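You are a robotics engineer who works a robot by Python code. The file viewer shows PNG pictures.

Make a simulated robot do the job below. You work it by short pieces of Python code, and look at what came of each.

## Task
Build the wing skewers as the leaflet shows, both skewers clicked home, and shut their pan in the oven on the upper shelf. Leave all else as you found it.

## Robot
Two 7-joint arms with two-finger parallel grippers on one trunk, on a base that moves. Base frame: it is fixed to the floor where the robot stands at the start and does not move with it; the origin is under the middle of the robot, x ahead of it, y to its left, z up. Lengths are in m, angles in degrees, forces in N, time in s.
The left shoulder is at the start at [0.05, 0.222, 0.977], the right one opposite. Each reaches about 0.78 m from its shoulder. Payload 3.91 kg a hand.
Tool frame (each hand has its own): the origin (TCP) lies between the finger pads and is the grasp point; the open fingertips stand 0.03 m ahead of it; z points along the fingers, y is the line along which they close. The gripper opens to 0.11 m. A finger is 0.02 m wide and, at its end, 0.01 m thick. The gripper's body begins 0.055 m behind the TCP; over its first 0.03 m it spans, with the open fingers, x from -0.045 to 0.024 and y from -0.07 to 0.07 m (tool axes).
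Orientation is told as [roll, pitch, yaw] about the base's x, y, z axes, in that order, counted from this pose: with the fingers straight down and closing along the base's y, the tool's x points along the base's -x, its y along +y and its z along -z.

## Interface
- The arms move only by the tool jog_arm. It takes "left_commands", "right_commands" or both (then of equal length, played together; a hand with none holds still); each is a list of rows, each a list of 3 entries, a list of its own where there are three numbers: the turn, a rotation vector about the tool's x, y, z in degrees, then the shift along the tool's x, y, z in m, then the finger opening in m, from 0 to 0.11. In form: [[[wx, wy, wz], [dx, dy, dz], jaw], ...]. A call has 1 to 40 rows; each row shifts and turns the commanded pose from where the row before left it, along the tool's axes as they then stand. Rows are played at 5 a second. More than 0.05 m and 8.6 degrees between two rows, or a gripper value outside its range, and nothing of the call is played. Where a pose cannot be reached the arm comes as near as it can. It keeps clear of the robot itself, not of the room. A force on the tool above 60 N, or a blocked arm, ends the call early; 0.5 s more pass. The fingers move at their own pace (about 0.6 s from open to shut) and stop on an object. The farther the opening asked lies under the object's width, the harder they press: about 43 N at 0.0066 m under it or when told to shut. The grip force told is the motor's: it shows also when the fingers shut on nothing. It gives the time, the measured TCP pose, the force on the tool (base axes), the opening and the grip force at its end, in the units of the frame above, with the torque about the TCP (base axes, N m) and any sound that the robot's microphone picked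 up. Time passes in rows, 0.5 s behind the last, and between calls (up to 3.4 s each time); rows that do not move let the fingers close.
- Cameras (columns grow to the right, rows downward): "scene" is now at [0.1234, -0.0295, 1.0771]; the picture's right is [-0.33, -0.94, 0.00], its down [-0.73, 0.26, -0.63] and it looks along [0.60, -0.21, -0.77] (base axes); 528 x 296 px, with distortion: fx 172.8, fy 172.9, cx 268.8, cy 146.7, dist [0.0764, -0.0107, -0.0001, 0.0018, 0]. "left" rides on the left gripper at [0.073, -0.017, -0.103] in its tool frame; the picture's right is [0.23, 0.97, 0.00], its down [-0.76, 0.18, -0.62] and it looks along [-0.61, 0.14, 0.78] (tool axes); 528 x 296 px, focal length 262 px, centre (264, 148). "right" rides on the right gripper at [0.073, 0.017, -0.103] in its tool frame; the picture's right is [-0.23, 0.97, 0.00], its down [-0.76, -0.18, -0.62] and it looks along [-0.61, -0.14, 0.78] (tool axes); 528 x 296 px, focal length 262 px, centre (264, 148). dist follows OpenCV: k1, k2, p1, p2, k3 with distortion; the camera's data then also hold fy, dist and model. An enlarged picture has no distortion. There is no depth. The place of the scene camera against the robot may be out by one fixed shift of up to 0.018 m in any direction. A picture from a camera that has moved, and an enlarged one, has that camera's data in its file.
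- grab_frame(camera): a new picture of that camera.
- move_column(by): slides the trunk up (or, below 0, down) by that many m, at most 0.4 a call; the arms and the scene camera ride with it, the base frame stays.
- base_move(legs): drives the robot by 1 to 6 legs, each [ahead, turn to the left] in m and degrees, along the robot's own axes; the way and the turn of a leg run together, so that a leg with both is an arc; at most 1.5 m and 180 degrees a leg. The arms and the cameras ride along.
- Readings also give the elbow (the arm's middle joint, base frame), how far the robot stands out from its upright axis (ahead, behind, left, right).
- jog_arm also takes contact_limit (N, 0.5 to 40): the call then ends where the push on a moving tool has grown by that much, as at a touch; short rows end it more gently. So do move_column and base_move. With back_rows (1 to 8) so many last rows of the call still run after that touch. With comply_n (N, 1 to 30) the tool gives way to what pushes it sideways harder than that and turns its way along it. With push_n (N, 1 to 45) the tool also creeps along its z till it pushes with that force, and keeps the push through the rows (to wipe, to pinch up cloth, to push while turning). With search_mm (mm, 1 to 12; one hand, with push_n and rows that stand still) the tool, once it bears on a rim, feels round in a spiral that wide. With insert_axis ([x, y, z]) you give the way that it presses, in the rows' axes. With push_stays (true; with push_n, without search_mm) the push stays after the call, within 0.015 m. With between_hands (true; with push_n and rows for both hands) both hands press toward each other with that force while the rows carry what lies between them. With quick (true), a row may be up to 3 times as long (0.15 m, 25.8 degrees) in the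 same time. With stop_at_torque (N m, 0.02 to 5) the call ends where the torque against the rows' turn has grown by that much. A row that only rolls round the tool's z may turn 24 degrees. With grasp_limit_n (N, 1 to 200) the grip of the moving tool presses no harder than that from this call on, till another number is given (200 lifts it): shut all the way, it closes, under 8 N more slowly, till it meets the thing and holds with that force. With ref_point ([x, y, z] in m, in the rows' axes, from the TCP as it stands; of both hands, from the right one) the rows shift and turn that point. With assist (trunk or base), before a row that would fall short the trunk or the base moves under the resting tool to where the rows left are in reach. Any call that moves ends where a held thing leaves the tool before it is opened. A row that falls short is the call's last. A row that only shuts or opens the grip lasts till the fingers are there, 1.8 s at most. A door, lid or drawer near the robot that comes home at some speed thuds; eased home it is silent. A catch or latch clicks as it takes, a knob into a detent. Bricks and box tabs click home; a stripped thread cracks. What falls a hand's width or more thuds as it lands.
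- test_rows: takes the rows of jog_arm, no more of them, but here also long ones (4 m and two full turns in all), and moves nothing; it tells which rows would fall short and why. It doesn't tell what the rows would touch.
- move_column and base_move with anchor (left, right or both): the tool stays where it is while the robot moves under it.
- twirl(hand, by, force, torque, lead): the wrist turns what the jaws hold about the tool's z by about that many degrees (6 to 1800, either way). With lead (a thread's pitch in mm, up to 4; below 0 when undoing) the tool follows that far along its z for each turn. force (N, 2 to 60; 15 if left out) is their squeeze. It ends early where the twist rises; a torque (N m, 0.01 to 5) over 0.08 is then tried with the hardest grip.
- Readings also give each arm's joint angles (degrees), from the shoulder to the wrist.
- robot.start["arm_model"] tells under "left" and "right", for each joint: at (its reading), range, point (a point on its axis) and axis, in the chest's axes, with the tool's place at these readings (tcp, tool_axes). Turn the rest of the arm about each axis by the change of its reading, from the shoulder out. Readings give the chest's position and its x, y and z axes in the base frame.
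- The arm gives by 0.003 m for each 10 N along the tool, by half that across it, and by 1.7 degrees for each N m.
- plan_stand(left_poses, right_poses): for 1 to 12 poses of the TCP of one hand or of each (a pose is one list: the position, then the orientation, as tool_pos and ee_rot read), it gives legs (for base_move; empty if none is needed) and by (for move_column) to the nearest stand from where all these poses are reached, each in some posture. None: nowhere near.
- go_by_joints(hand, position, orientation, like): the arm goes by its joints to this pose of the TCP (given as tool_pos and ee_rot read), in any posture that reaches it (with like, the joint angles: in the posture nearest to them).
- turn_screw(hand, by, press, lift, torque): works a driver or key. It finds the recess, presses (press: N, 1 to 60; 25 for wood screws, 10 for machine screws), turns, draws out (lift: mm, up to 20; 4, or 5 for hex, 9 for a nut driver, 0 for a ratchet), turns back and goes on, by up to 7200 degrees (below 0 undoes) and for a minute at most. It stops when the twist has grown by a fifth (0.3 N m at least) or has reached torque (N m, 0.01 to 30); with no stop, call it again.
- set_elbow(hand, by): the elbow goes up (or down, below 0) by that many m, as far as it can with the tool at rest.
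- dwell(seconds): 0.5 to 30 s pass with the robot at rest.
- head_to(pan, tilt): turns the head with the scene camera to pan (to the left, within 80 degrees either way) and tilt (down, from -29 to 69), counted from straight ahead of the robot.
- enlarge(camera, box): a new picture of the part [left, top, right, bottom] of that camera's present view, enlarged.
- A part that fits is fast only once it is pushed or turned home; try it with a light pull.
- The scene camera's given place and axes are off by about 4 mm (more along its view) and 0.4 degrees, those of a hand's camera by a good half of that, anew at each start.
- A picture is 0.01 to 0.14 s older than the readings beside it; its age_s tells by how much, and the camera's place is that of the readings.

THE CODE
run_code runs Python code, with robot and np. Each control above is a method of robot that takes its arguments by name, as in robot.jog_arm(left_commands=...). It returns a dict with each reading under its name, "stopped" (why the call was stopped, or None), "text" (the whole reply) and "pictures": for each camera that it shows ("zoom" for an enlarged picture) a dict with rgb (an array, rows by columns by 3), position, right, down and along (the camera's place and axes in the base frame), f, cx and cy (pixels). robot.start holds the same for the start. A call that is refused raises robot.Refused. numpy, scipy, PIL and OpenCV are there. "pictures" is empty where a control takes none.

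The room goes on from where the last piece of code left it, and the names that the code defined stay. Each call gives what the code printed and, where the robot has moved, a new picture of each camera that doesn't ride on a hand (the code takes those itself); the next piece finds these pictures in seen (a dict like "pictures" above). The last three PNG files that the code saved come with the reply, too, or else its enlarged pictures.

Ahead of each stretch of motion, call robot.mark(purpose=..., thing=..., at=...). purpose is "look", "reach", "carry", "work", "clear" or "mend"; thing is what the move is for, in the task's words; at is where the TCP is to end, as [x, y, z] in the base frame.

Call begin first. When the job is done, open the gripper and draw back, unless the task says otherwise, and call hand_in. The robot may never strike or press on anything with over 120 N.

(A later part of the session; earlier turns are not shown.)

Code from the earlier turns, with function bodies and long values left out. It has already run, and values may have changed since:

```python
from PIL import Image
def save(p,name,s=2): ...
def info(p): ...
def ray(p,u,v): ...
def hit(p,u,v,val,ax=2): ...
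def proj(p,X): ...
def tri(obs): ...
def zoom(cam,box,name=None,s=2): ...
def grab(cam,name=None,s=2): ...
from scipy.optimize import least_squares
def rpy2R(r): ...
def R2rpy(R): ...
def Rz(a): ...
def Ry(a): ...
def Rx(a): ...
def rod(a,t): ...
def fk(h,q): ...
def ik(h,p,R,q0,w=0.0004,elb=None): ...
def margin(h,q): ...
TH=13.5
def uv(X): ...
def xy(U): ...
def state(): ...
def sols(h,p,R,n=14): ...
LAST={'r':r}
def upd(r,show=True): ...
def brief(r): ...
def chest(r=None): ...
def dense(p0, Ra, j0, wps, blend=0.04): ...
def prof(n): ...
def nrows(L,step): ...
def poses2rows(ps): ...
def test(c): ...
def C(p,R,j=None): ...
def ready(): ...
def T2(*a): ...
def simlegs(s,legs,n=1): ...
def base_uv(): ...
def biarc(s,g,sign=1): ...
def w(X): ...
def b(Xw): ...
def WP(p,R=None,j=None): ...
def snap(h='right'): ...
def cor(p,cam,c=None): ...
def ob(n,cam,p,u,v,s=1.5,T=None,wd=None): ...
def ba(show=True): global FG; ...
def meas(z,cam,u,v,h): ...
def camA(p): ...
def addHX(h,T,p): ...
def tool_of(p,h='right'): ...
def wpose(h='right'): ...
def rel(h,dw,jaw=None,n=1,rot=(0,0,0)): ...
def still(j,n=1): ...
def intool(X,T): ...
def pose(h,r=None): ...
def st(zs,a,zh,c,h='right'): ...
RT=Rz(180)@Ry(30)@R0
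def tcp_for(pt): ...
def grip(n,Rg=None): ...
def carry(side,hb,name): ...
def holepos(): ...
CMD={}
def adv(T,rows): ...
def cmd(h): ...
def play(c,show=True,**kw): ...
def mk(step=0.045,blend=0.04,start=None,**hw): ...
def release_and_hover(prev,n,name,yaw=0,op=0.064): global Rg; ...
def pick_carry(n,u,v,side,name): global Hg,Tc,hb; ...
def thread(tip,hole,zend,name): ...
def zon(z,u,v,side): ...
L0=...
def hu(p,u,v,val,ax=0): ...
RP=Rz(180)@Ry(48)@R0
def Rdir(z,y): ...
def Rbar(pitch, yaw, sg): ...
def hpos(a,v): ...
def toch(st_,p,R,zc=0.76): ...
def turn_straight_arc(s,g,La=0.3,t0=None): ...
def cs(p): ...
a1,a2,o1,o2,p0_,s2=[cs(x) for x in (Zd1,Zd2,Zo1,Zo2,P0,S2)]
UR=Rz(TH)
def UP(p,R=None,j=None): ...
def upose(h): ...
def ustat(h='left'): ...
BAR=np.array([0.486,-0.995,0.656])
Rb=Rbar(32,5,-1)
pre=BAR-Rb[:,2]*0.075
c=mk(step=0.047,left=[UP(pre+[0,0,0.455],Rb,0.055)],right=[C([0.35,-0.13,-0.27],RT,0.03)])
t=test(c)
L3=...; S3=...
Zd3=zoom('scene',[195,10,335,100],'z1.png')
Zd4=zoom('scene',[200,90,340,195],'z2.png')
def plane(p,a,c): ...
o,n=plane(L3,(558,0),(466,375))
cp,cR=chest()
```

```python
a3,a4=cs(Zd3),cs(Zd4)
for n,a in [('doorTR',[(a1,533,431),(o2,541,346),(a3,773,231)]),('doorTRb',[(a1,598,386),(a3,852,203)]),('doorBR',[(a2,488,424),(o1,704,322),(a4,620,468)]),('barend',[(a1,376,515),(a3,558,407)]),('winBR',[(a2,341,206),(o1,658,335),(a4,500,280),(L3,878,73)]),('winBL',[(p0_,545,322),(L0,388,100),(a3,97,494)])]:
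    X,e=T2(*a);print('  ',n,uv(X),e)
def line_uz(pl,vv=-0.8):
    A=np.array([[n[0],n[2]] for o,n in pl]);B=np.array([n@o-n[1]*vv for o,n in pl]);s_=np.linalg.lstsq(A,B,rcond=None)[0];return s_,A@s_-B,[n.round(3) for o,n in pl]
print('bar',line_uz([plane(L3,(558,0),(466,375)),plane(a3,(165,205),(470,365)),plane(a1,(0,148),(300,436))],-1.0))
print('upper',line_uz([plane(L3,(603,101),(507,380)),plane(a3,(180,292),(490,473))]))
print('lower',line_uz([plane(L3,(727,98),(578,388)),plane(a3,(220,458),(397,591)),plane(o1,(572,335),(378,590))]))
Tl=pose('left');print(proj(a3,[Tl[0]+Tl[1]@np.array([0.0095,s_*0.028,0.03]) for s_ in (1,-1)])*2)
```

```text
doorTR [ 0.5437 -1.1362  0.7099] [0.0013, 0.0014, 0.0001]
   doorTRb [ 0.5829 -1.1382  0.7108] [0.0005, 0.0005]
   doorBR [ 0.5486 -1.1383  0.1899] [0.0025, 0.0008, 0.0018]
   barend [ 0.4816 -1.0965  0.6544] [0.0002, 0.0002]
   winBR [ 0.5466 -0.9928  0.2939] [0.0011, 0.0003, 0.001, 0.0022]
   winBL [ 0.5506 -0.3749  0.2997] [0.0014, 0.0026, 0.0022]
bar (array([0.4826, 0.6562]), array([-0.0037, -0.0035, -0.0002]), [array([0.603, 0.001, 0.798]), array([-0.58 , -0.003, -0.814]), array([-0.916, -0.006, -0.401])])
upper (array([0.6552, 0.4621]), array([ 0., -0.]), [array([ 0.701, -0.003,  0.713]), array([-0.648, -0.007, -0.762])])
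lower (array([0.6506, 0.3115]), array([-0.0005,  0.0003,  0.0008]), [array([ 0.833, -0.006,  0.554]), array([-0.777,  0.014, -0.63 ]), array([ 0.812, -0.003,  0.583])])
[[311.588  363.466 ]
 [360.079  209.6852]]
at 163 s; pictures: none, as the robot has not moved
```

```python
BAR=np.array([0.485,-0.995,0.6575]);DEP=0.006
HG=np.array([0.575,-0.995,0.205])
def dpitch(a): return 32-27*a/68
def dpose(a):
    R=Rbar(dpitch(a),5,-1);return HG+Ry(-a)@(BAR-HG)+R[:,2]*DEP,R
def darc(a0,a1,step=0.03):
    return mk(step=step,blend=0.0,left=[UP(*dpose(a)) for a in np.linspace(a0,a1,max(2,int(abs(a1-a0)/2)+1))[1:]])
c=mk(step=0.03,left=[UP(*dpose(0),0.05)]+[UP(*dpose(a)) for a in range(4,72,4)]);test(c)
r=play(mk(step=0.025,left=[UP(*dpose(0),0.05)]),False);ustat()
r=play({'left_commands':still(0.0)},grasp_limit_n=25);ustat()
robot.mark(purpose="work",thing="oven door",at=xy(dpose(68)[0]).tolist())
if 0.018<r['left_width']<0.034:
    r=play(darc(0,12,0.012),contact_limit=30);ustat();print(dpose(12)[0])
Zd5=zoom('scene',[165,10,335,190],'z1.png');L5=grab('left','z2.png')
```

```text
{'left_commands': 23} every row is in reach
  U left [ 0.491  -0.9945  0.6541] [ 0.8442  0.0789 -0.5302] [-0.532   0.0026 -0.8467] F [-0.2  0.5  0.3] T [ 0.01 -0.   -0.02] elb [ 0.044 -0.972  0.766]
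t 166.1 stopped None base [0.4448, -1.4322, 32.8] chest [0.4456, -1.4324, 0.7661]
  left [ 0.7107 -0.8513  0.6541] [-58.   -2.6 107.3] F [-1.2 -1.6 -1.3] T [ 0.07 -0.05  0.04] w 0.0276 g 25.8 q [ 93.  80. -96. 110.  64. -33. 118.]
  right [ 0.81   -1.3556  0.4936] [   0.    30.2 -147.4] F [-0.4  0.   0.9] T [0.   0.04 0.02] w 0.0307 g 0.2 q [  71.   45. -100.  138.   34.  -88.  -83.]
  > left_mean force: [-0.19, -0.1, -0.12]
  > right_mean force: [0.2, -0.16, 0.05]
  > left joints allow a turn about the tool's z of: [290.0, -50.0]
  U left [ 0.4918 -0.9934  0.6539] [ 0.8443  0.0798 -0.53  ] [-0.5319  0.0037 -0.8468] F [-0.2 -0.1 -0.1] T [ 0.06 -0.06  0.04] elb [ 0.044 -0.972  0.766]
t 170.4 stopped None base [0.4448, -1.4322, 32.8] chest [0.4456, -1.4326, 0.7662]
  left [ 0.621  -0.8723  0.6302] [-63.7  -2.4 107.9] F [3.5 4.9 2.9] T [ 0.11 -0.27  0.03] w 0.0276 g 26.4 q [ 88. 100. -99. 124.  52. -20. 122.]
  right [ 0.81   -1.3557  0.4935] [   0.    30.2 -147.4] F [-0.9  0.3  0.1] T [-0.03  0.   -0.02] w 0.0307 g 0.1 q [  71.   45. -100.  138.   34.  -88.  -83.]
  > left joints allow a turn about the tool's z of: [360.0, -50.0]
  U left [ 0.4002 -0.9932  0.6303] [ 0.8925  0.088  -0.4424] [-0.4444  0.0027 -0.8958] F [4.5 3.9 2.9] T [ 0.04 -0.29  0.03] elb [-0.052 -1.     0.763]
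[ 0.3982 -0.9945  0.6262]
at 170 s; pictures: scene, z1.png, z2.png
```

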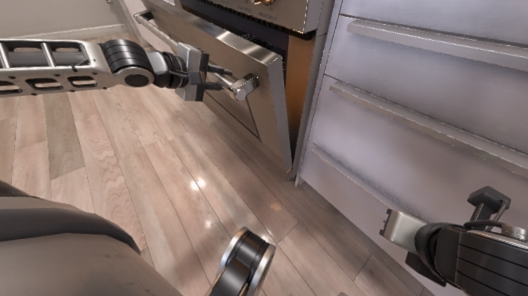

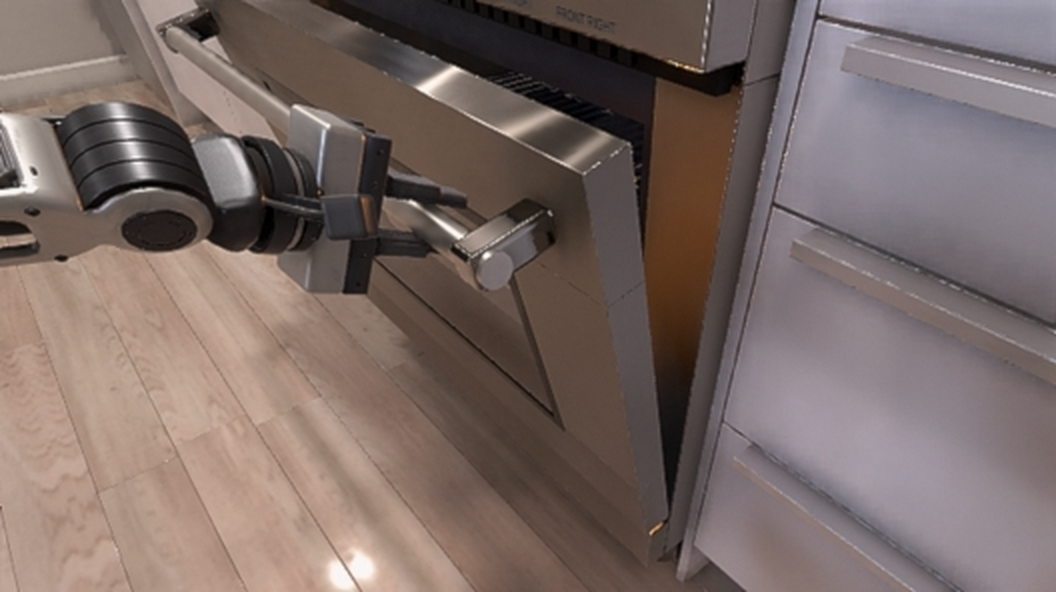

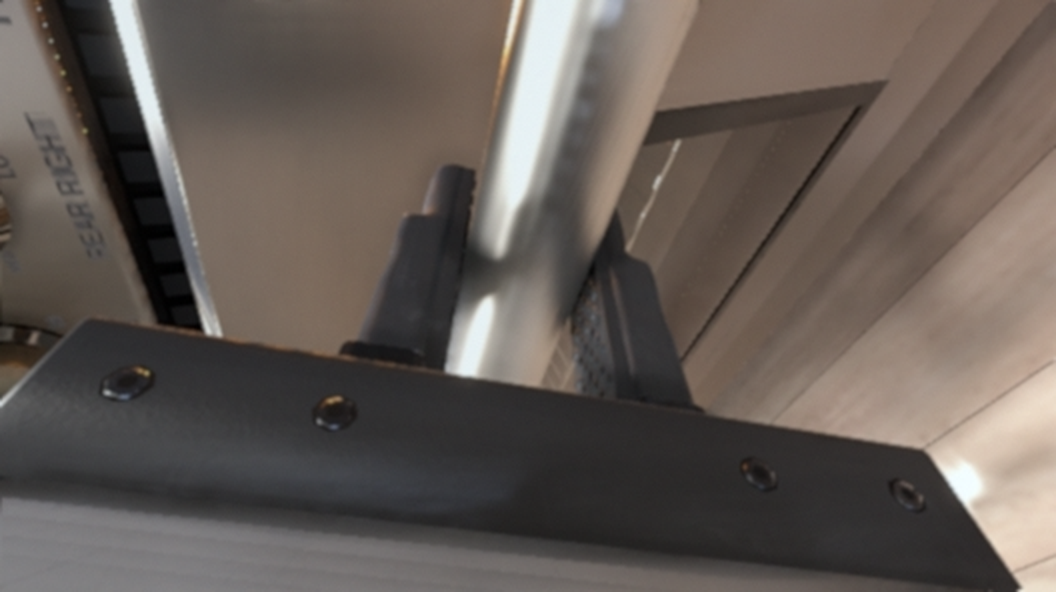

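```python
def dpts(p,px):
    p=cs(p);return np.array([hu(p,*px[0],-1.137,1),hu(p,*px[1],-1.137,1),hu(p,*px[2],-1.0965,1)])[:,[0,2]]
D0=dpts(Zd3,[(773,231),(852,203),(558,407)]);DS=[dpts(Zd5,[(582,177),(630,144),(495,271)])]
print(D0,DS[0],hu(cs(Zd5),565,430,-0.993,1),hu(a4,500,280,-0.993,1),hu(cs(Zd5),651,531,-1.137,1),hu(a4,622,466,-1.137,1),hu(cs(Zd5),667,516,-1.137,1),hu(a4,653,444,-1.137,1))
def r2(a): a=np.radians(a);return np.array([[np.cos(a),-np.sin(a)],[np.sin(a),np.cos(a)]])
A0=np.vstack([D0,hu(a4,500,280,-0.993,1)[[0,2]],hu(a4,622,466,-1.137,1)[[0,2]]]);A1=np.vstack([DS[0],hu(cs(Zd5),565,430,-0.993,1)[[0,2]],hu(cs(Zd5),651,531,-1.137,1)[[0,2]]])
s_=least_squares(lambda z:((A0-z[:2])@r2(z[2]).T+z[:2]-A1).ravel(),[0.57,0.2,12]);print(s_.x,s_.fun)
```

```text
[[0.5426 0.7103]
 [0.5836 0.7104]
 [0.4818 0.6543]] [[0.4392 0.6958]
 [0.4801 0.7055]
 [0.3914 0.6301]] [ 0.526 -0.993  0.293] [ 0.5452 -0.993   0.2944] [ 0.5543 -1.137   0.1897] [ 0.551  -1.137   0.1864] [ 0.5843 -1.137   0.1969] [ 0.5874 -1.137   0.1832]
[ 0.5499  0.204  11.798 ] [-0.      0.0022 -0.0008  0.0011 -0.0002  0.0008  0.0008 -0.0014  0.0003 -0.0028]
at 170 s; pictures: none, as the robot has not moved
```

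```python
HG=np.array([0.551,-0.995,0.203])
r=play(darc(12,42,0.02));ustat();print(dpose(42)[0])
Zd6=zoom('scene',[115,30,335,190],'z1.png');L6=grab('left','z2.png')
```

```text
t 173.7 stopped None base [0.4447, -1.4321, 32.8] chest [0.4456, -1.4323, 0.7658]
  left [ 0.4329 -0.9164  0.4948] [-75.   -1.3 108.2] F [ 6.1 13.8 -0.7] T [ 0.    0.02 -0.23] w 0.0277 g 26.5 q [  91.  126. -140.  116.   36.   30.  108.]
  right [ 0.81   -1.3555  0.4936] [   0.    30.2 -147.3] F [ 0.2 -1.1  0.7] T [0.02 0.   0.03] w 0.0307 g 0.0 q [  71.   45. -100.  138.   34.  -88.  -83.]
  > left joints allow a turn about the tool's z of: [330.0, -80.0]
  U left [ 0.2068 -0.9917  0.4949] [ 0.9618  0.0867 -0.2598] [-0.2609  0.001  -0.9654] F [ 9.2 12.  -0.7] T [ 0.    0.02 -0.23] elb [-0.163 -1.09   0.749]
[ 0.2036 -0.9945  0.495 ]
at 174 s; pictures: scene, z1.png, z2.png
```

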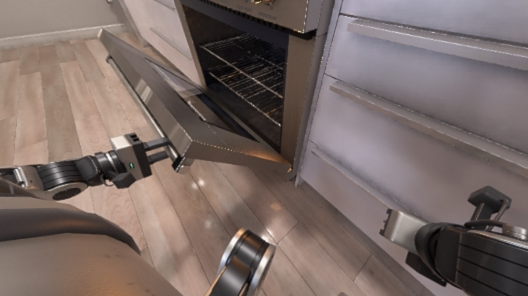

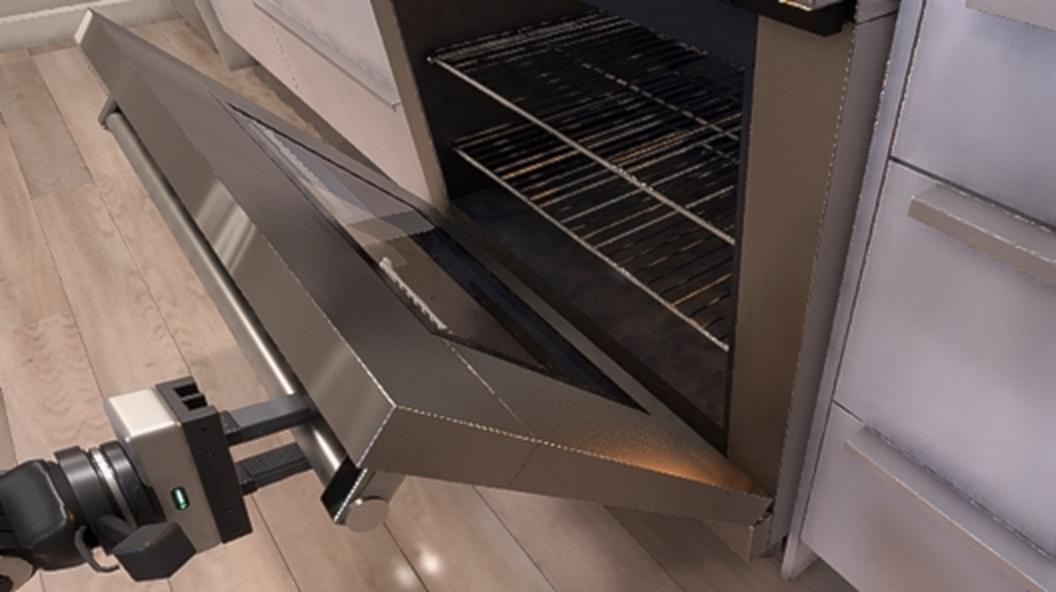

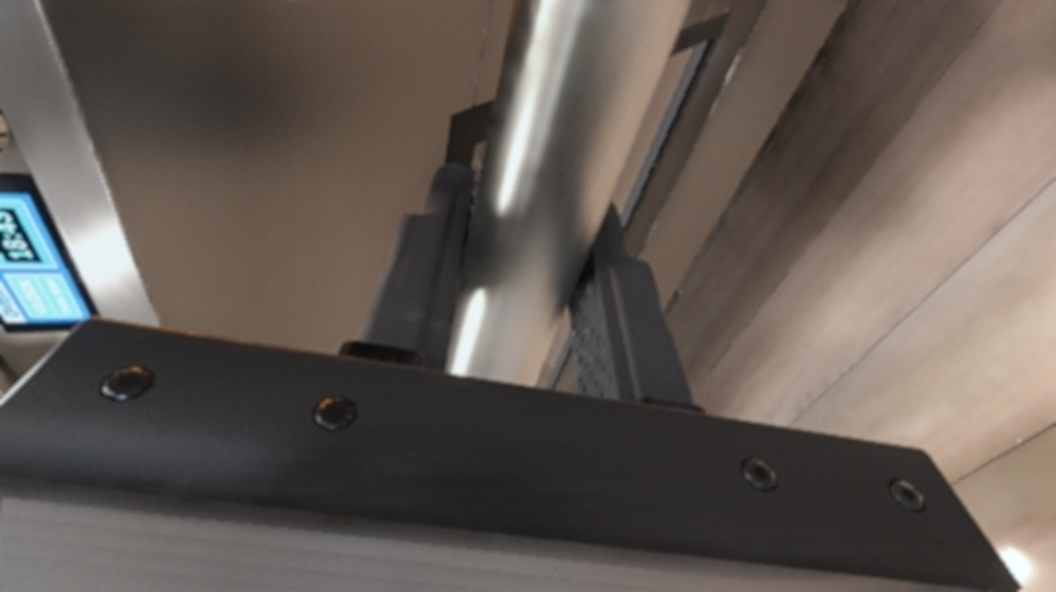

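```python
DS.append(dpts(Zd6,[(358,466),(395,406),(368,514)]))
s_=least_squares(lambda z:np.concatenate([((D0-z[:2])@r2(z[2+i]).T+z[:2]-D).ravel() for i,D in enumerate(DS)]),[0.57,0.2,12,42]);print(s_.x,s_.fun)
HG=np.array([0.552,-0.9935,0.203]);BAR[1]=-0.9935
c=darc(42,70,0.02)
if abs(s_.x[0]-0.55)<0.008 and abs(s_.x[1]-0.2)<0.012 and 'every row' in test(c)['text']:
    r=play(c);ustat();print(dpose(70)[0])
    Zd7=zoom('scene',[85,20,335,235],'z1.png');L7=grab('left','z2.png')
    Zr=zoom('scene',[190,20,310,125],'z3.png')
```

```text
[ 0.5537  0.2046 11.7989 41.2701] [ 0.0002  0.0015 -0.0006  0.0004 -0.      0.0001  0.0003 -0.0005  0.0008  0.0004 -0.0009 -0.0004]
{'left_commands': 14} every row is in reach
t 177.1 stopped None base [0.4448, -1.4321, 32.8] chest [0.4458, -1.433, 0.7647]
  left [ 0.3376 -0.9373  0.2984] [-86.4  -0.5 108.8] F [2.5 9.  2.2] T [-0.11 -0.32 -0.03] w 0.0276 g 25.7 q [   5.   57. -115.   51.   91.  102.   94.]
  right [ 0.81   -1.3558  0.4934] [   0.    30.2 -147.4] F [-0.3 -0.2 -0.5] T [-0.02 -0.06 -0.02] w 0.0307 g 0.2 q [ 71.  45. -99. 138.  34. -88. -83.]
  > left joints allow a turn about the tool's z of: [260.0, -70.0]
  U left [ 0.1089 -0.9901  0.2993] [ 0.9937  0.0929 -0.0629] [-0.0633  0.0013 -0.998 ] F [4.5 8.2 2.2] T [-0.18 -0.29 -0.03] elb [ 0.004 -1.042  0.587]
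[ 0.108  -0.993   0.2951]
at 177 s; pictures: scene, z1.png, z2.png, z3.png
```

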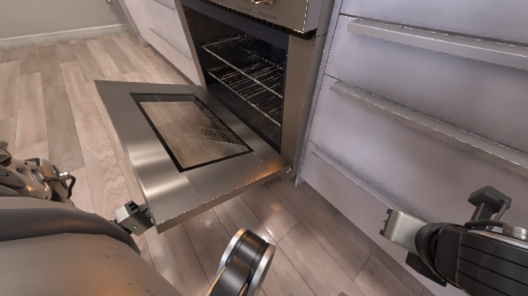

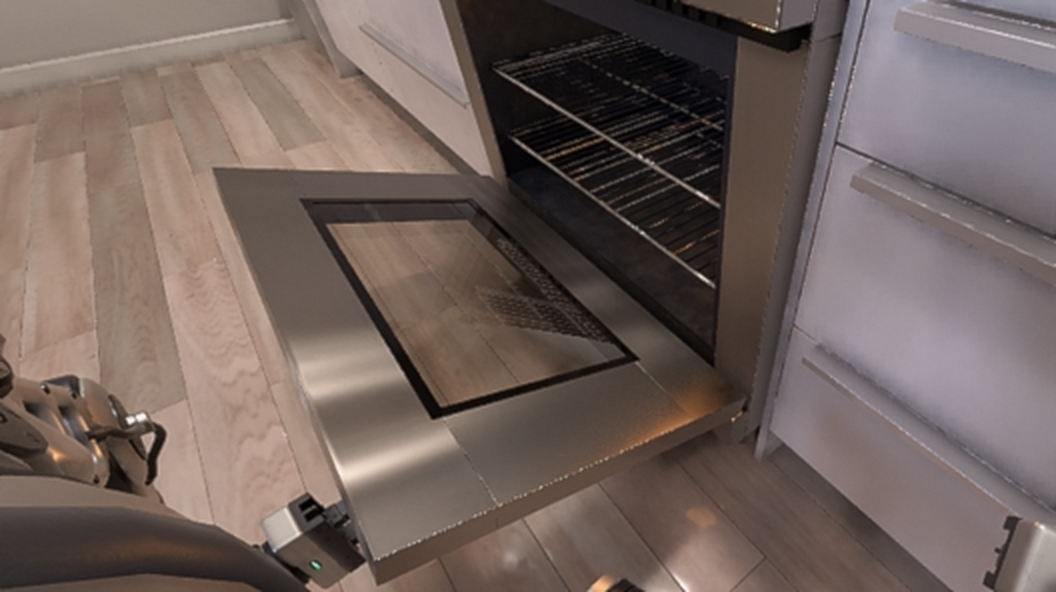

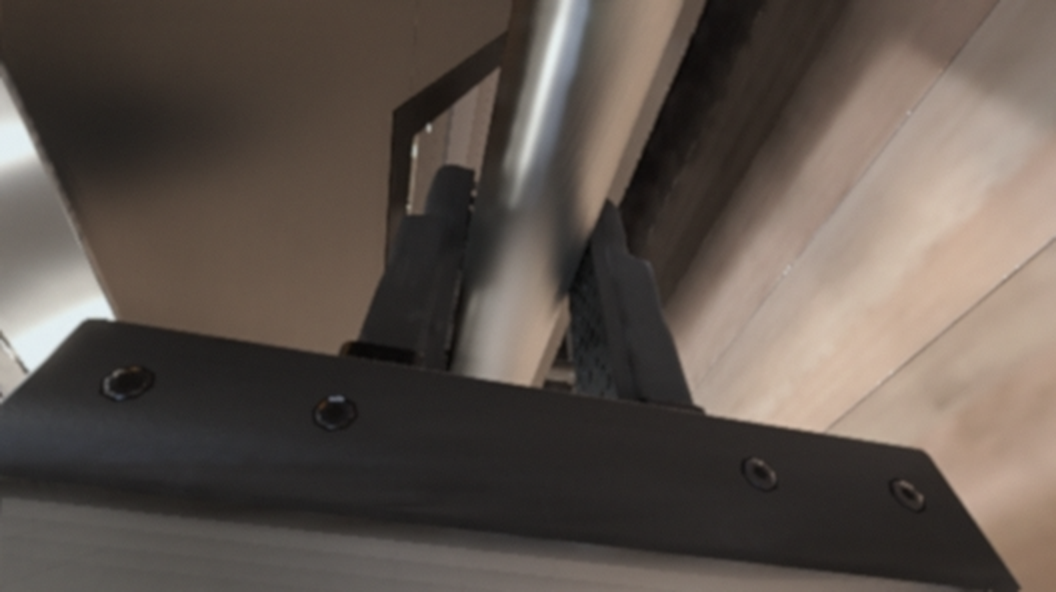

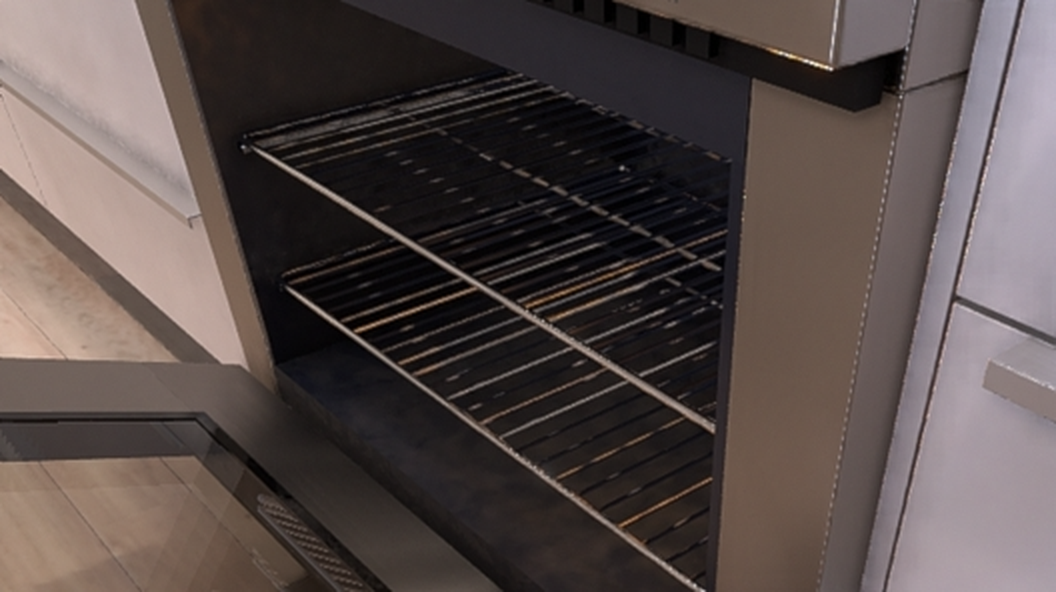

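```python
DOOR_GRIP=pose('left');DOOR_Q=list(LAST['r']['left_joint angles']);DOOR_STAND=base_uv()
ar=cs(Zr);a7=cs(Zd7)
for n,u,v in [('mouthTR',751,82),('mouthR',717,560),('mouthBL',276,366),('mouthL',175,15),('vent',860,110),('lintel',350,0),('lintel2',733,160)]: print(n,hu(ar,u,v,0.588))
for uu in (0.60,0.62,0.64): print('lintel',uu,hu(ar,733,160,uu),'inner edge',hu(ar,707,580,uu))
vL=hu(ar,276,366,0.588)[1]
for dv in (0,-0.01,-0.02):
    print('corner up',hu(ar,245,143,vL+dv,1),'low',hu(ar,285,285,vL+dv,1),'back',hu(ar,515,72,vL+dv,1),'mid',hu(ar,378,103,vL+dv,1))
print('upper',line_uz([plane(L3,(603,101),(507,380)),plane(ar,(250,146),(714,428))]))
Zr2=zoom('scene',[228,45,288,100]);Image.fromarray(Zr2['rgb']).resize((1056,592),Image.LANCZOS).point(lambda x:255*(x/255)**0.55).save('z1.png')
Zr3=zoom('scene',[170,0,300,75]);Image.fromarray(Zr3['rgb']).resize((1056,592),Image.LANCZOS).point(lambda x:255*(x/255)**0.55).save('z2.png')
```

```text
mouthTR [ 0.588  -1.0533  0.7045]
mouthR [ 0.588  -1.0538  0.4232]
mouthBL [ 0.588  -0.3452  0.2707]
mouthL [ 0.588  -0.3428  0.6067]
vent [ 0.588  -1.1186  0.7077]
lintel [ 0.588  -0.6762  0.6734]
lintel2 [ 0.588  -1.045   0.6688]
lintel 0.6 [ 0.6    -1.0333  0.663 ] inner edge [ 0.6    -1.0341  0.3868]
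lintel 0.62 [ 0.62   -1.0139  0.6535] inner edge [ 0.62   -1.0147  0.3635]
lintel 0.64 [ 0.64   -0.9945  0.6439] inner edge [ 0.64   -0.9953  0.3401]
corner up [ 0.6198 -0.3452  0.4958] low [ 0.6227 -0.3452  0.3533] back [ 0.9487 -0.3452  0.4976] mid [ 0.7719 -0.3452  0.5011]
corner up [ 0.6159 -0.3552  0.4991] low [ 0.6188 -0.3552  0.358 ] back [ 0.9418 -0.3552  0.5009] mid [ 0.7666 -0.3552  0.5044]
corner up [ 0.612  -0.3652  0.5025] low [ 0.6148 -0.3652  0.3626] back [ 0.9348 -0.3652  0.5042] mid [ 0.7612 -0.3652  0.5077]
upper (array([0.6609, 0.4565]), array([ 0., -0.]), [array([ 0.701, -0.003,  0.713]), array([-0.657,  0.006, -0.754])])
at 177 s; pictures: z1.png, z2.png
```

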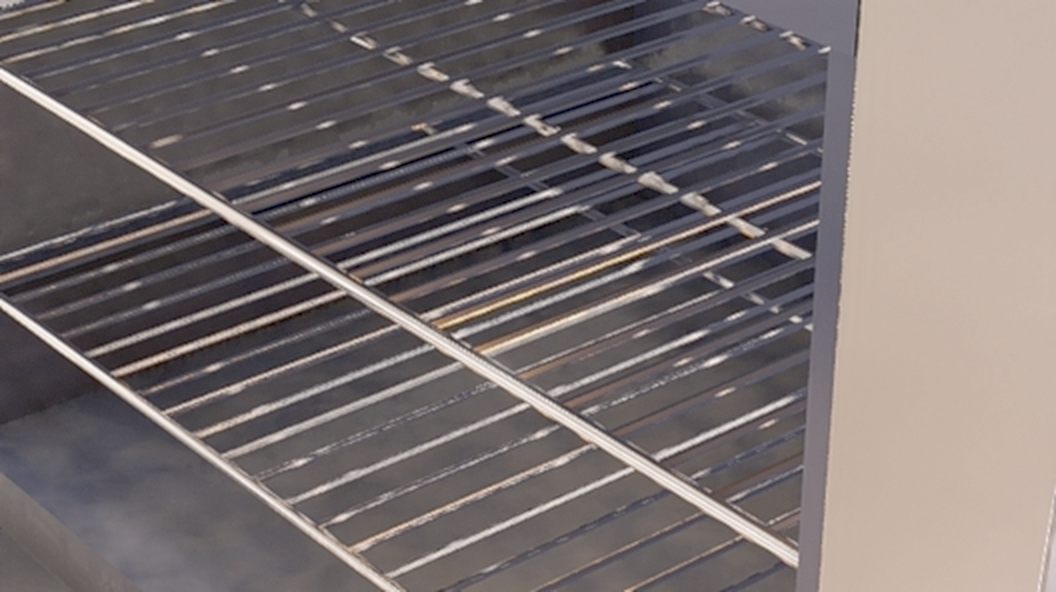

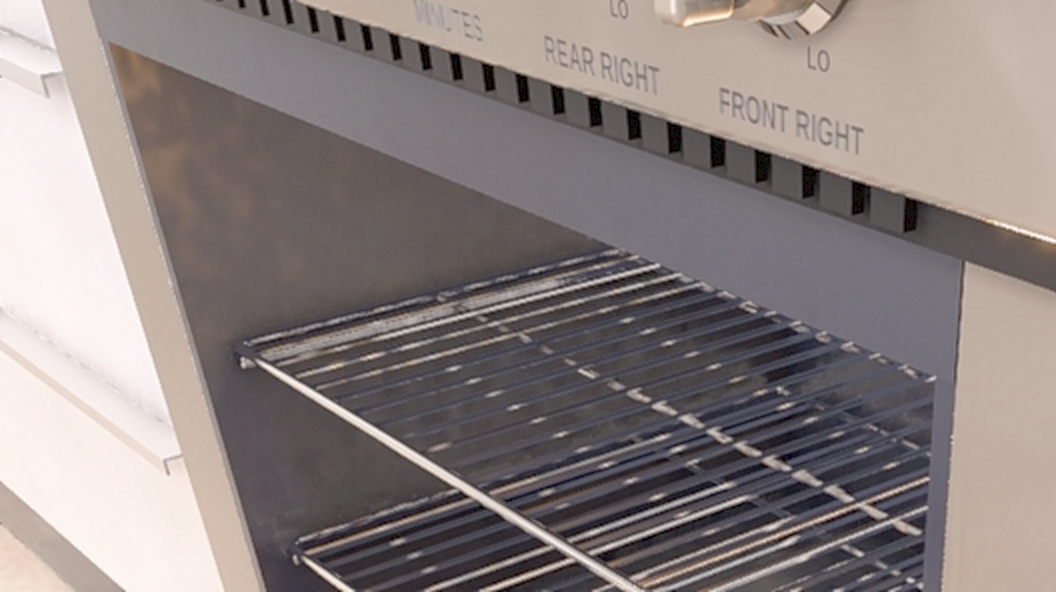

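```python
Rk=Rbar(0,12,-1)
RB=np.array([0.617,-0.92,0.499])
robot.mark(purpose="clear",thing="oven door",at=xy([0.02,-0.99,0.32]).tolist())
p0=uv(cmd('left')[0])
c=mk(step=0.04,blend=0.025,left=[UP(p0+[-0.055,0,0.004],None,0.05),UP([0.015,-0.99,0.33],Rbar(6,5,-1)),UP([0.015,-0.985,0.47],Rbar(12,5,-1)),UP([0.10,-0.975,0.535],Rbar(10,8,-1),0.04),UP(RB-Rk[:,2]*0.085,Rk,0.036)])
t=test(c)
if 'every row' in t['text']:
    r=play({'left_commands':still(0.05,2)},False);ustat()
    Zd8=zoom('scene',[85,20,335,235],'z1.png')
    print('door change',np.abs(Zd8['rgb'].astype(float)-Zd7['rgb'])[70:200,90:330].mean())
```

```text
{'left_commands': 22} every row is in reach
  U left [ 0.1097 -0.9907  0.298 ] [ 0.9938  0.0823 -0.0751] [-0.0754  0.0014 -0.9971] F [-0.2 -0.2 -0.2] T [-0.02 -0.03 -0.01] elb [-0.001 -1.039  0.586]
door change 1.0980128205128206
at 179 s; pictures: scene, z1.png
```

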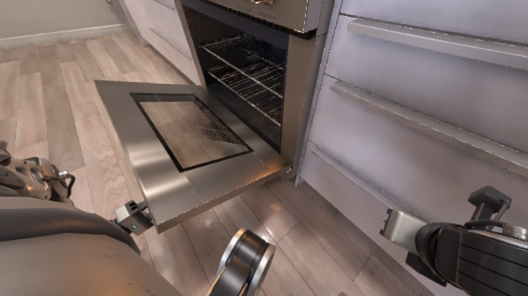

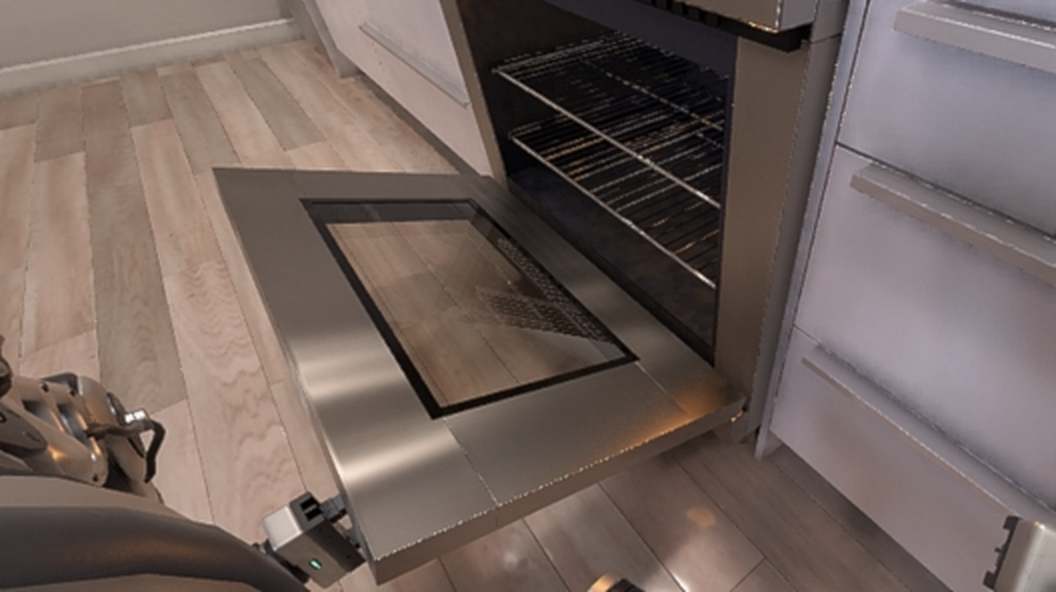

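```python
robot.mark(purpose="reach",thing="upper shelf",at=xy(RB).tolist())
p0=uv(cmd('left')[0])
c=mk(step=0.04,blend=0.025,left=[UP(p0+[-0.055,0,0.004],None,0.05),UP([0.015,-0.99,0.33],Rbar(6,5,-1)),UP([0.015,-0.985,0.47],Rbar(12,5,-1)),UP([0.10,-0.975,0.535],Rbar(10,8,-1),0.04),UP(RB-Rk[:,2]*0.085,Rk,0.036)])
r=play(c);ustat()
L9=grab('left','z1.png');Zr9=zoom('scene',[170,30,310,140],'z2.png');Lz9=zoom('left',[170,10,370,170],'z3.png')
```

```text
t 184.1 stopped None base [0.4448, -1.4322, 32.8] chest [0.4458, -1.433, 0.7646]
  left [ 0.7351 -0.7887  0.4956] [-89.7   0.3 115.4] F [-0.3 -0.1 -0.6] T [ 0.02 -0.01 -0.03] w 0.037 g 0.0 q [ 31.  58. -57.  78.  87.  26.  71.]
  right [ 0.8099 -1.3556  0.4936] [   0.    30.2 -147.3] F [-0.3 -0.4 -0.5] T [ 0.05  0.01 -0.01] w 0.0307 g 0.0 q [ 71.  45. -99. 138.  34. -88. -83.]
  > left joints allow a turn about the tool's z of: [360.0, -100.0]
  U left [ 0.5303 -0.9382  0.4954] [ 0.9782  0.2074 -0.0053] [-0.0041 -0.0064 -1.    ] F [-0.3 -0.  -0.6] T [ 0.02 -0.01 -0.03] elb [ 0.085 -1.006  0.621]
at 184 s; pictures: scene, z1.png, z2.png, z3.png
```

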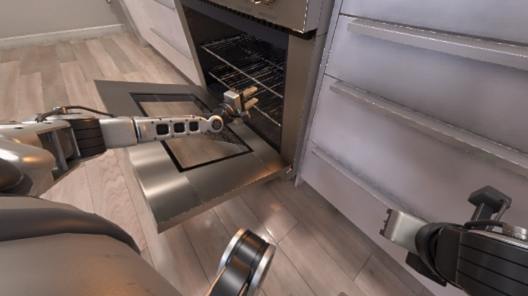

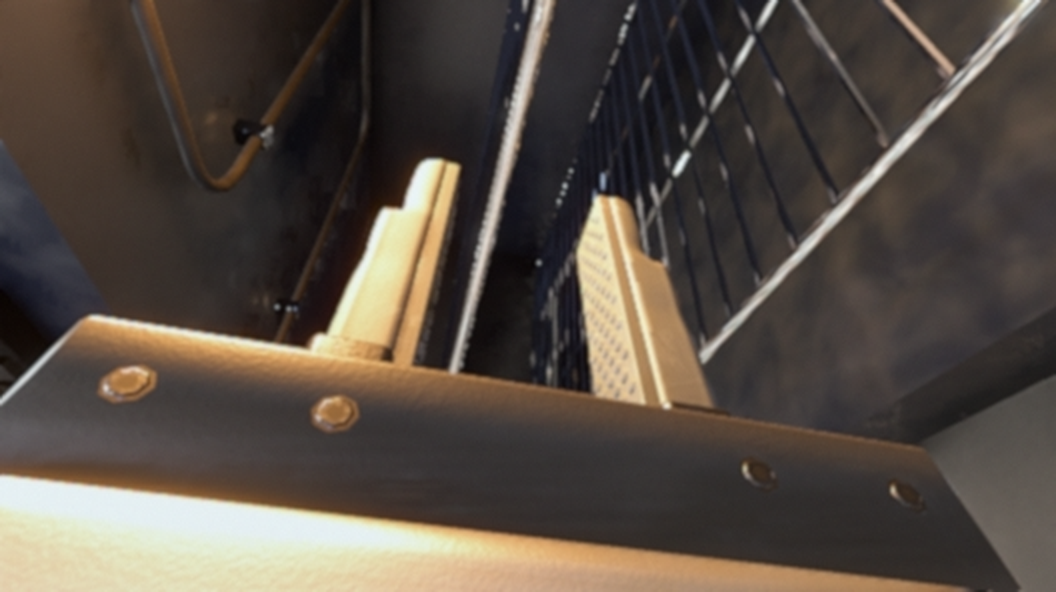

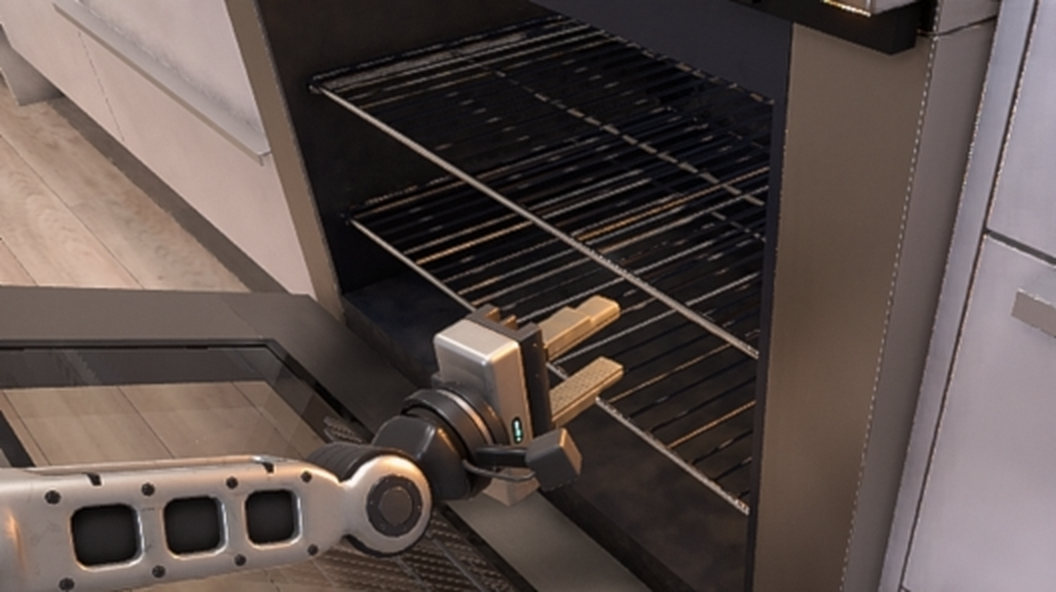

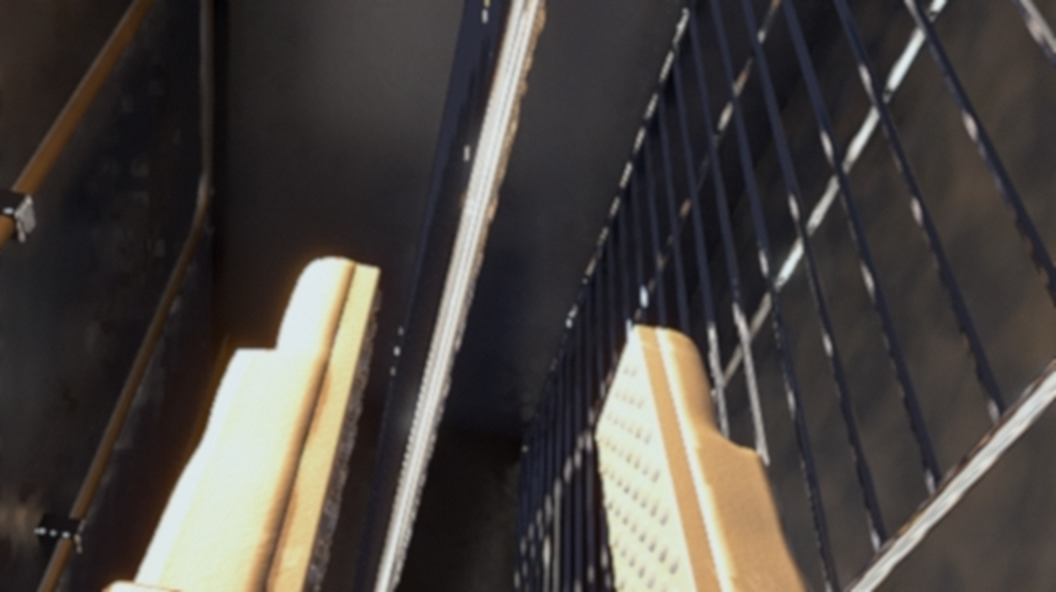

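```python
s_=line_uz([plane(Lz9,(527,0),(386,592)),plane(ar,(250,146),(714,428))],-0.92);print(s_)
print('lower',line_uz([plane(L9,(1035,0),(703,357)),plane(ar,(287,286),(700,590))],-0.92))
print('lintel',line_uz([plane(L9,(0,140),(105,310)),plane(ar,(350,0),(733,160))],-0.85))
for zc in (0.665,0.68,0.70):
    X=hu(L9,238,133,zc,2);print(zc,X,hu(L9,272,137,X[0],0),hu(L9,215,190,hu(L9,265,137,X[0],0)[2],2), 'backcorner',hu(L9,378,50,zc,2))
print('lower back',hu(L9,630,12,0.355,2),hu(L9,680,8,0.355,2),hu(L9,770,8,0.355,2))
print('wires',[hu(L9,u,v,0.355,2)[1].round(3) for u,v in [(952,75),(886,147),(835,202),(795,247)]])
```

```text
(array([0.6088, 0.501 ]), array([ 0., -0.]), [array([0.071, 0.003, 0.997]), array([-0.657,  0.006, -0.754])])
lower (array([0.5966, 0.3788]), array([0., 0.]), [array([ 0.665, -0.006,  0.747]), array([-0.771,  0.008, -0.637])])
lintel (array([0.5901, 0.6702]), array([-0.,  0.]), [array([-0.727, -0.011,  0.686]), array([-0.44 ,  0.011, -0.898])])
0.665 [ 0.7356 -0.7952  0.665 ] [ 0.7356 -0.7978  0.6435] [ 0.6655 -0.8098  0.648 ] backcorner [ 1.1462 -0.6522  0.665 ]
0.68 [ 0.7643 -0.7719  0.68  ] [ 0.7643 -0.7748  0.6563] [ 0.6874 -0.788   0.6613] backcorner [ 1.2155 -0.6148  0.68  ]
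0.7 [ 0.8026 -0.7409  0.7   ] [ 0.8026 -0.7441  0.6735] [ 0.7165 -0.7589  0.6791] backcorner [ 1.3079 -0.565   0.7   ]
lower back [ 1.1407 -0.7832  0.355 ] [ 0.9542 -0.8637  0.355 ] [ 0.7862 -0.9319  0.355 ]
wires [np.float64(-0.973), np.float64(-0.943), np.float64(-0.913), np.float64(-0.884)]
at 184 s; pictures: none, as the robot has not moved
```

```python
RB=np.array([0.610,-0.92,0.501])
r=play(mk(step=0.025,left=[UP(RB-Rk[:,2]*0.012+[0.002,0,0.002],Rk,0.03)]),False);ustat()
r=play({'left_commands':still(0.0)},grasp_limit_n=40);ustat()
robot.mark(purpose="work",thing="upper shelf",at=xy(RB+[-0.31,0,0]).tolist())
if 0.002<r['left_width']<0.016:
    p0=uv(cmd('left')[0])
    r=play(mk(step=0.01,left=[UP(p0+[-0.03,0,0])]),contact_limit=20);ustat()
Zr10=zoom('scene',[170,30,310,140],'z2.png');Lz10=zoom('left',[170,10,370,170],'z3.png')
```

```text
U left [ 0.5994 -0.9236  0.4988] [ 0.9787  0.2052 -0.0032] [-0.0019 -0.0064 -1.    ] F [ 0.6 -0.1 -0.4] T [ 0.02 -0.03 -0.03] elb [ 0.156 -1.028  0.616]
t 185.8 stopped None base [0.4448, -1.4322, 32.8] chest [0.4458, -1.433, 0.7646]
  left [ 0.7983 -0.7586  0.4987] [-89.7  -0.1 115.4] F [ 0.1  0.6 -0.1] T [ 0.02 -0.12 -0.02] w 0.007 g 43.4 q [ 44.  46. -63.  59.  74.  22.  84.]
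  right [ 0.81   -1.3557  0.4936] [   0.    30.2 -147.4] F [-0.5 -0.5  0.1] T [0.   0.01 0.  ] w 0.0307 g 0.0 q [ 71.  45. -99. 138.  34. -88. -83.]
  > left_mean force: [-0.01, 0.05, 0.07]
  > right_mean force: [0.05, -0.01, 0.08]
  > left joints allow a turn about the tool's z of: [350.0, -90.0]
  U left [ 0.5992 -0.9242  0.4992] [ 0.9786  0.2057 -0.0058] [-0.0061  0.0005 -1.    ] F [0.  0.1 0.1] T [-0.01 -0.12 -0.02] elb [ 0.157 -1.027  0.616]
t 187.4 stopped None base [0.4448, -1.4321, 32.8] chest [0.4459, -1.4327, 0.7646]
  left [ 0.7697 -0.7655  0.4979] [-89.8   0.  115.5] F [ 4.2  5.4 -0.1] T [ 0.11 -0.07  0.14] w 0.0071 g 43.0 q [ 39.  51. -59.  67.  78.  22.  79.]
  right [ 0.8101 -1.3556  0.4935] [   0.    30.2 -147.4] F [-0.4  0.2  0.1] T [ 0.02  0.01 -0.01] w 0.0307 g 0.1 q [ 72.  45. -99. 138.  34. -88. -83.]
  > left joints allow a turn about the tool's z of: [350.0, -90.0]
  U left [ 0.57   -0.9239  0.4985] [ 0.9781  0.2082 -0.0028] [-0.0028 -0.0002 -1.    ] F [ 5.3  4.3 -0.1] T [ 0.09 -0.09  0.14] elb [ 0.124 -1.021  0.616]
at 187 s; pictures: scene, z2.png, z3.png
```

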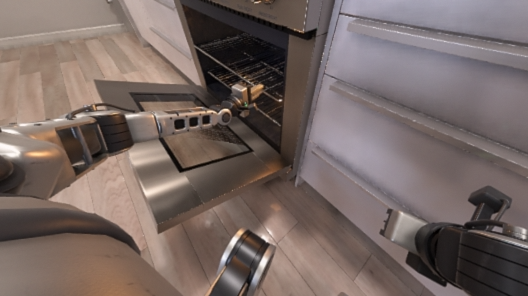

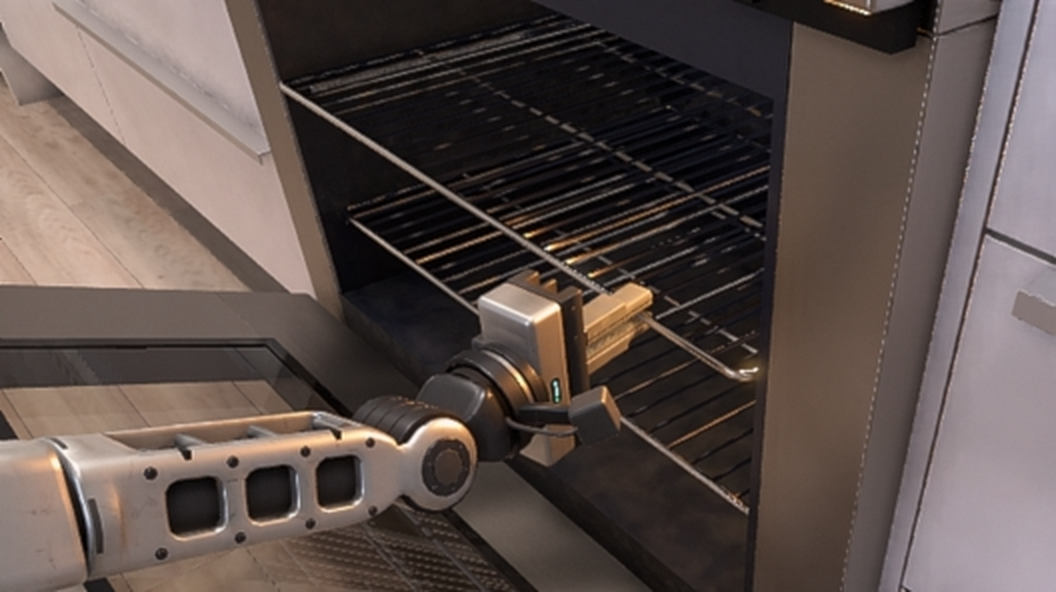

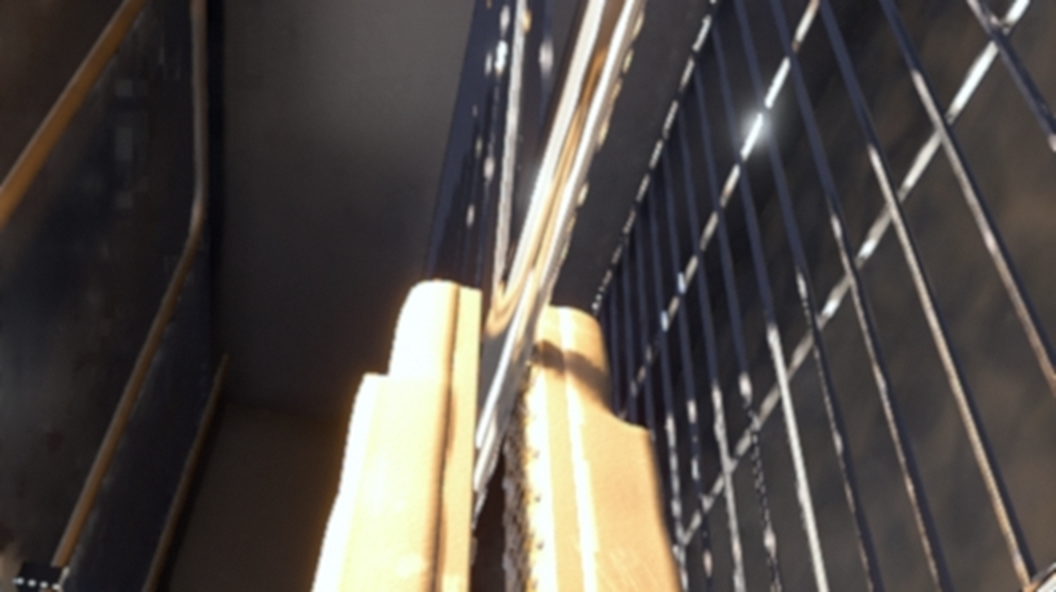

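```python
RACK_IN=np.array([0.5992,-0.9242,0.4992]);RD=np.array([-1,0.009,0])
p0=uv(cmd('left')[0])
c=mk(step=0.012,left=[UP(p0+RD*0.32+[0,0.0005,0])]);t=test(c)
if 'every row' in t['text']:
    r=play(c,contact_limit=12,comply_n=8);ustat()
Zr11=zoom('scene',[110,25,320,180],'z2.png');L11=grab('left','z3.png')
```

```text
{'left_commands': 29} every row is in reach
t 199.1 stopped stopped in row 25 (left hand): the force on the tool changed by as much as was asked; the commanded pose now lies on the row's line, as far along as the tool got base [0.4446, -1.4322, 32.9] chest [0.4457, -1.4329, 0.7647]
  left [ 0.5069 -0.8268  0.4979] [-89.8   0.  115.4] F [ 2.9 -0.5 -0.5] T [ 0.18 -0.14  0.1 ] w 0.0071 g 43.1 q [  0.  92. -63.  99.  87.  62.  85.]
  right [ 0.8099 -1.3554  0.4936] [   0.    30.2 -147.3] F [ 0.1 -0.3 -0.1] T [ 0.01 -0.03  0.  ] w 0.0307 g 0.1 q [ 71.  45. -99. 138.  34. -88. -83.]
  > left joints allow a turn about the tool's z of: [250.0, -80.0]
  > stopped in row 25 (left hand): the force on the tool changed by as much as was asked; the commanded pose now lies on the row's line, as far along as the tool got
  U left [ 0.2994 -0.9217  0.4985] [ 0.9785  0.2062 -0.0026] [-0.0026 -0.0003 -1.    ] F [ 2.7 -1.2 -0.5] T [ 0.14 -0.18  0.1 ] elb [-0.017 -0.985  0.756]
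at 199 s; pictures: scene, z2.png, z3.png
```

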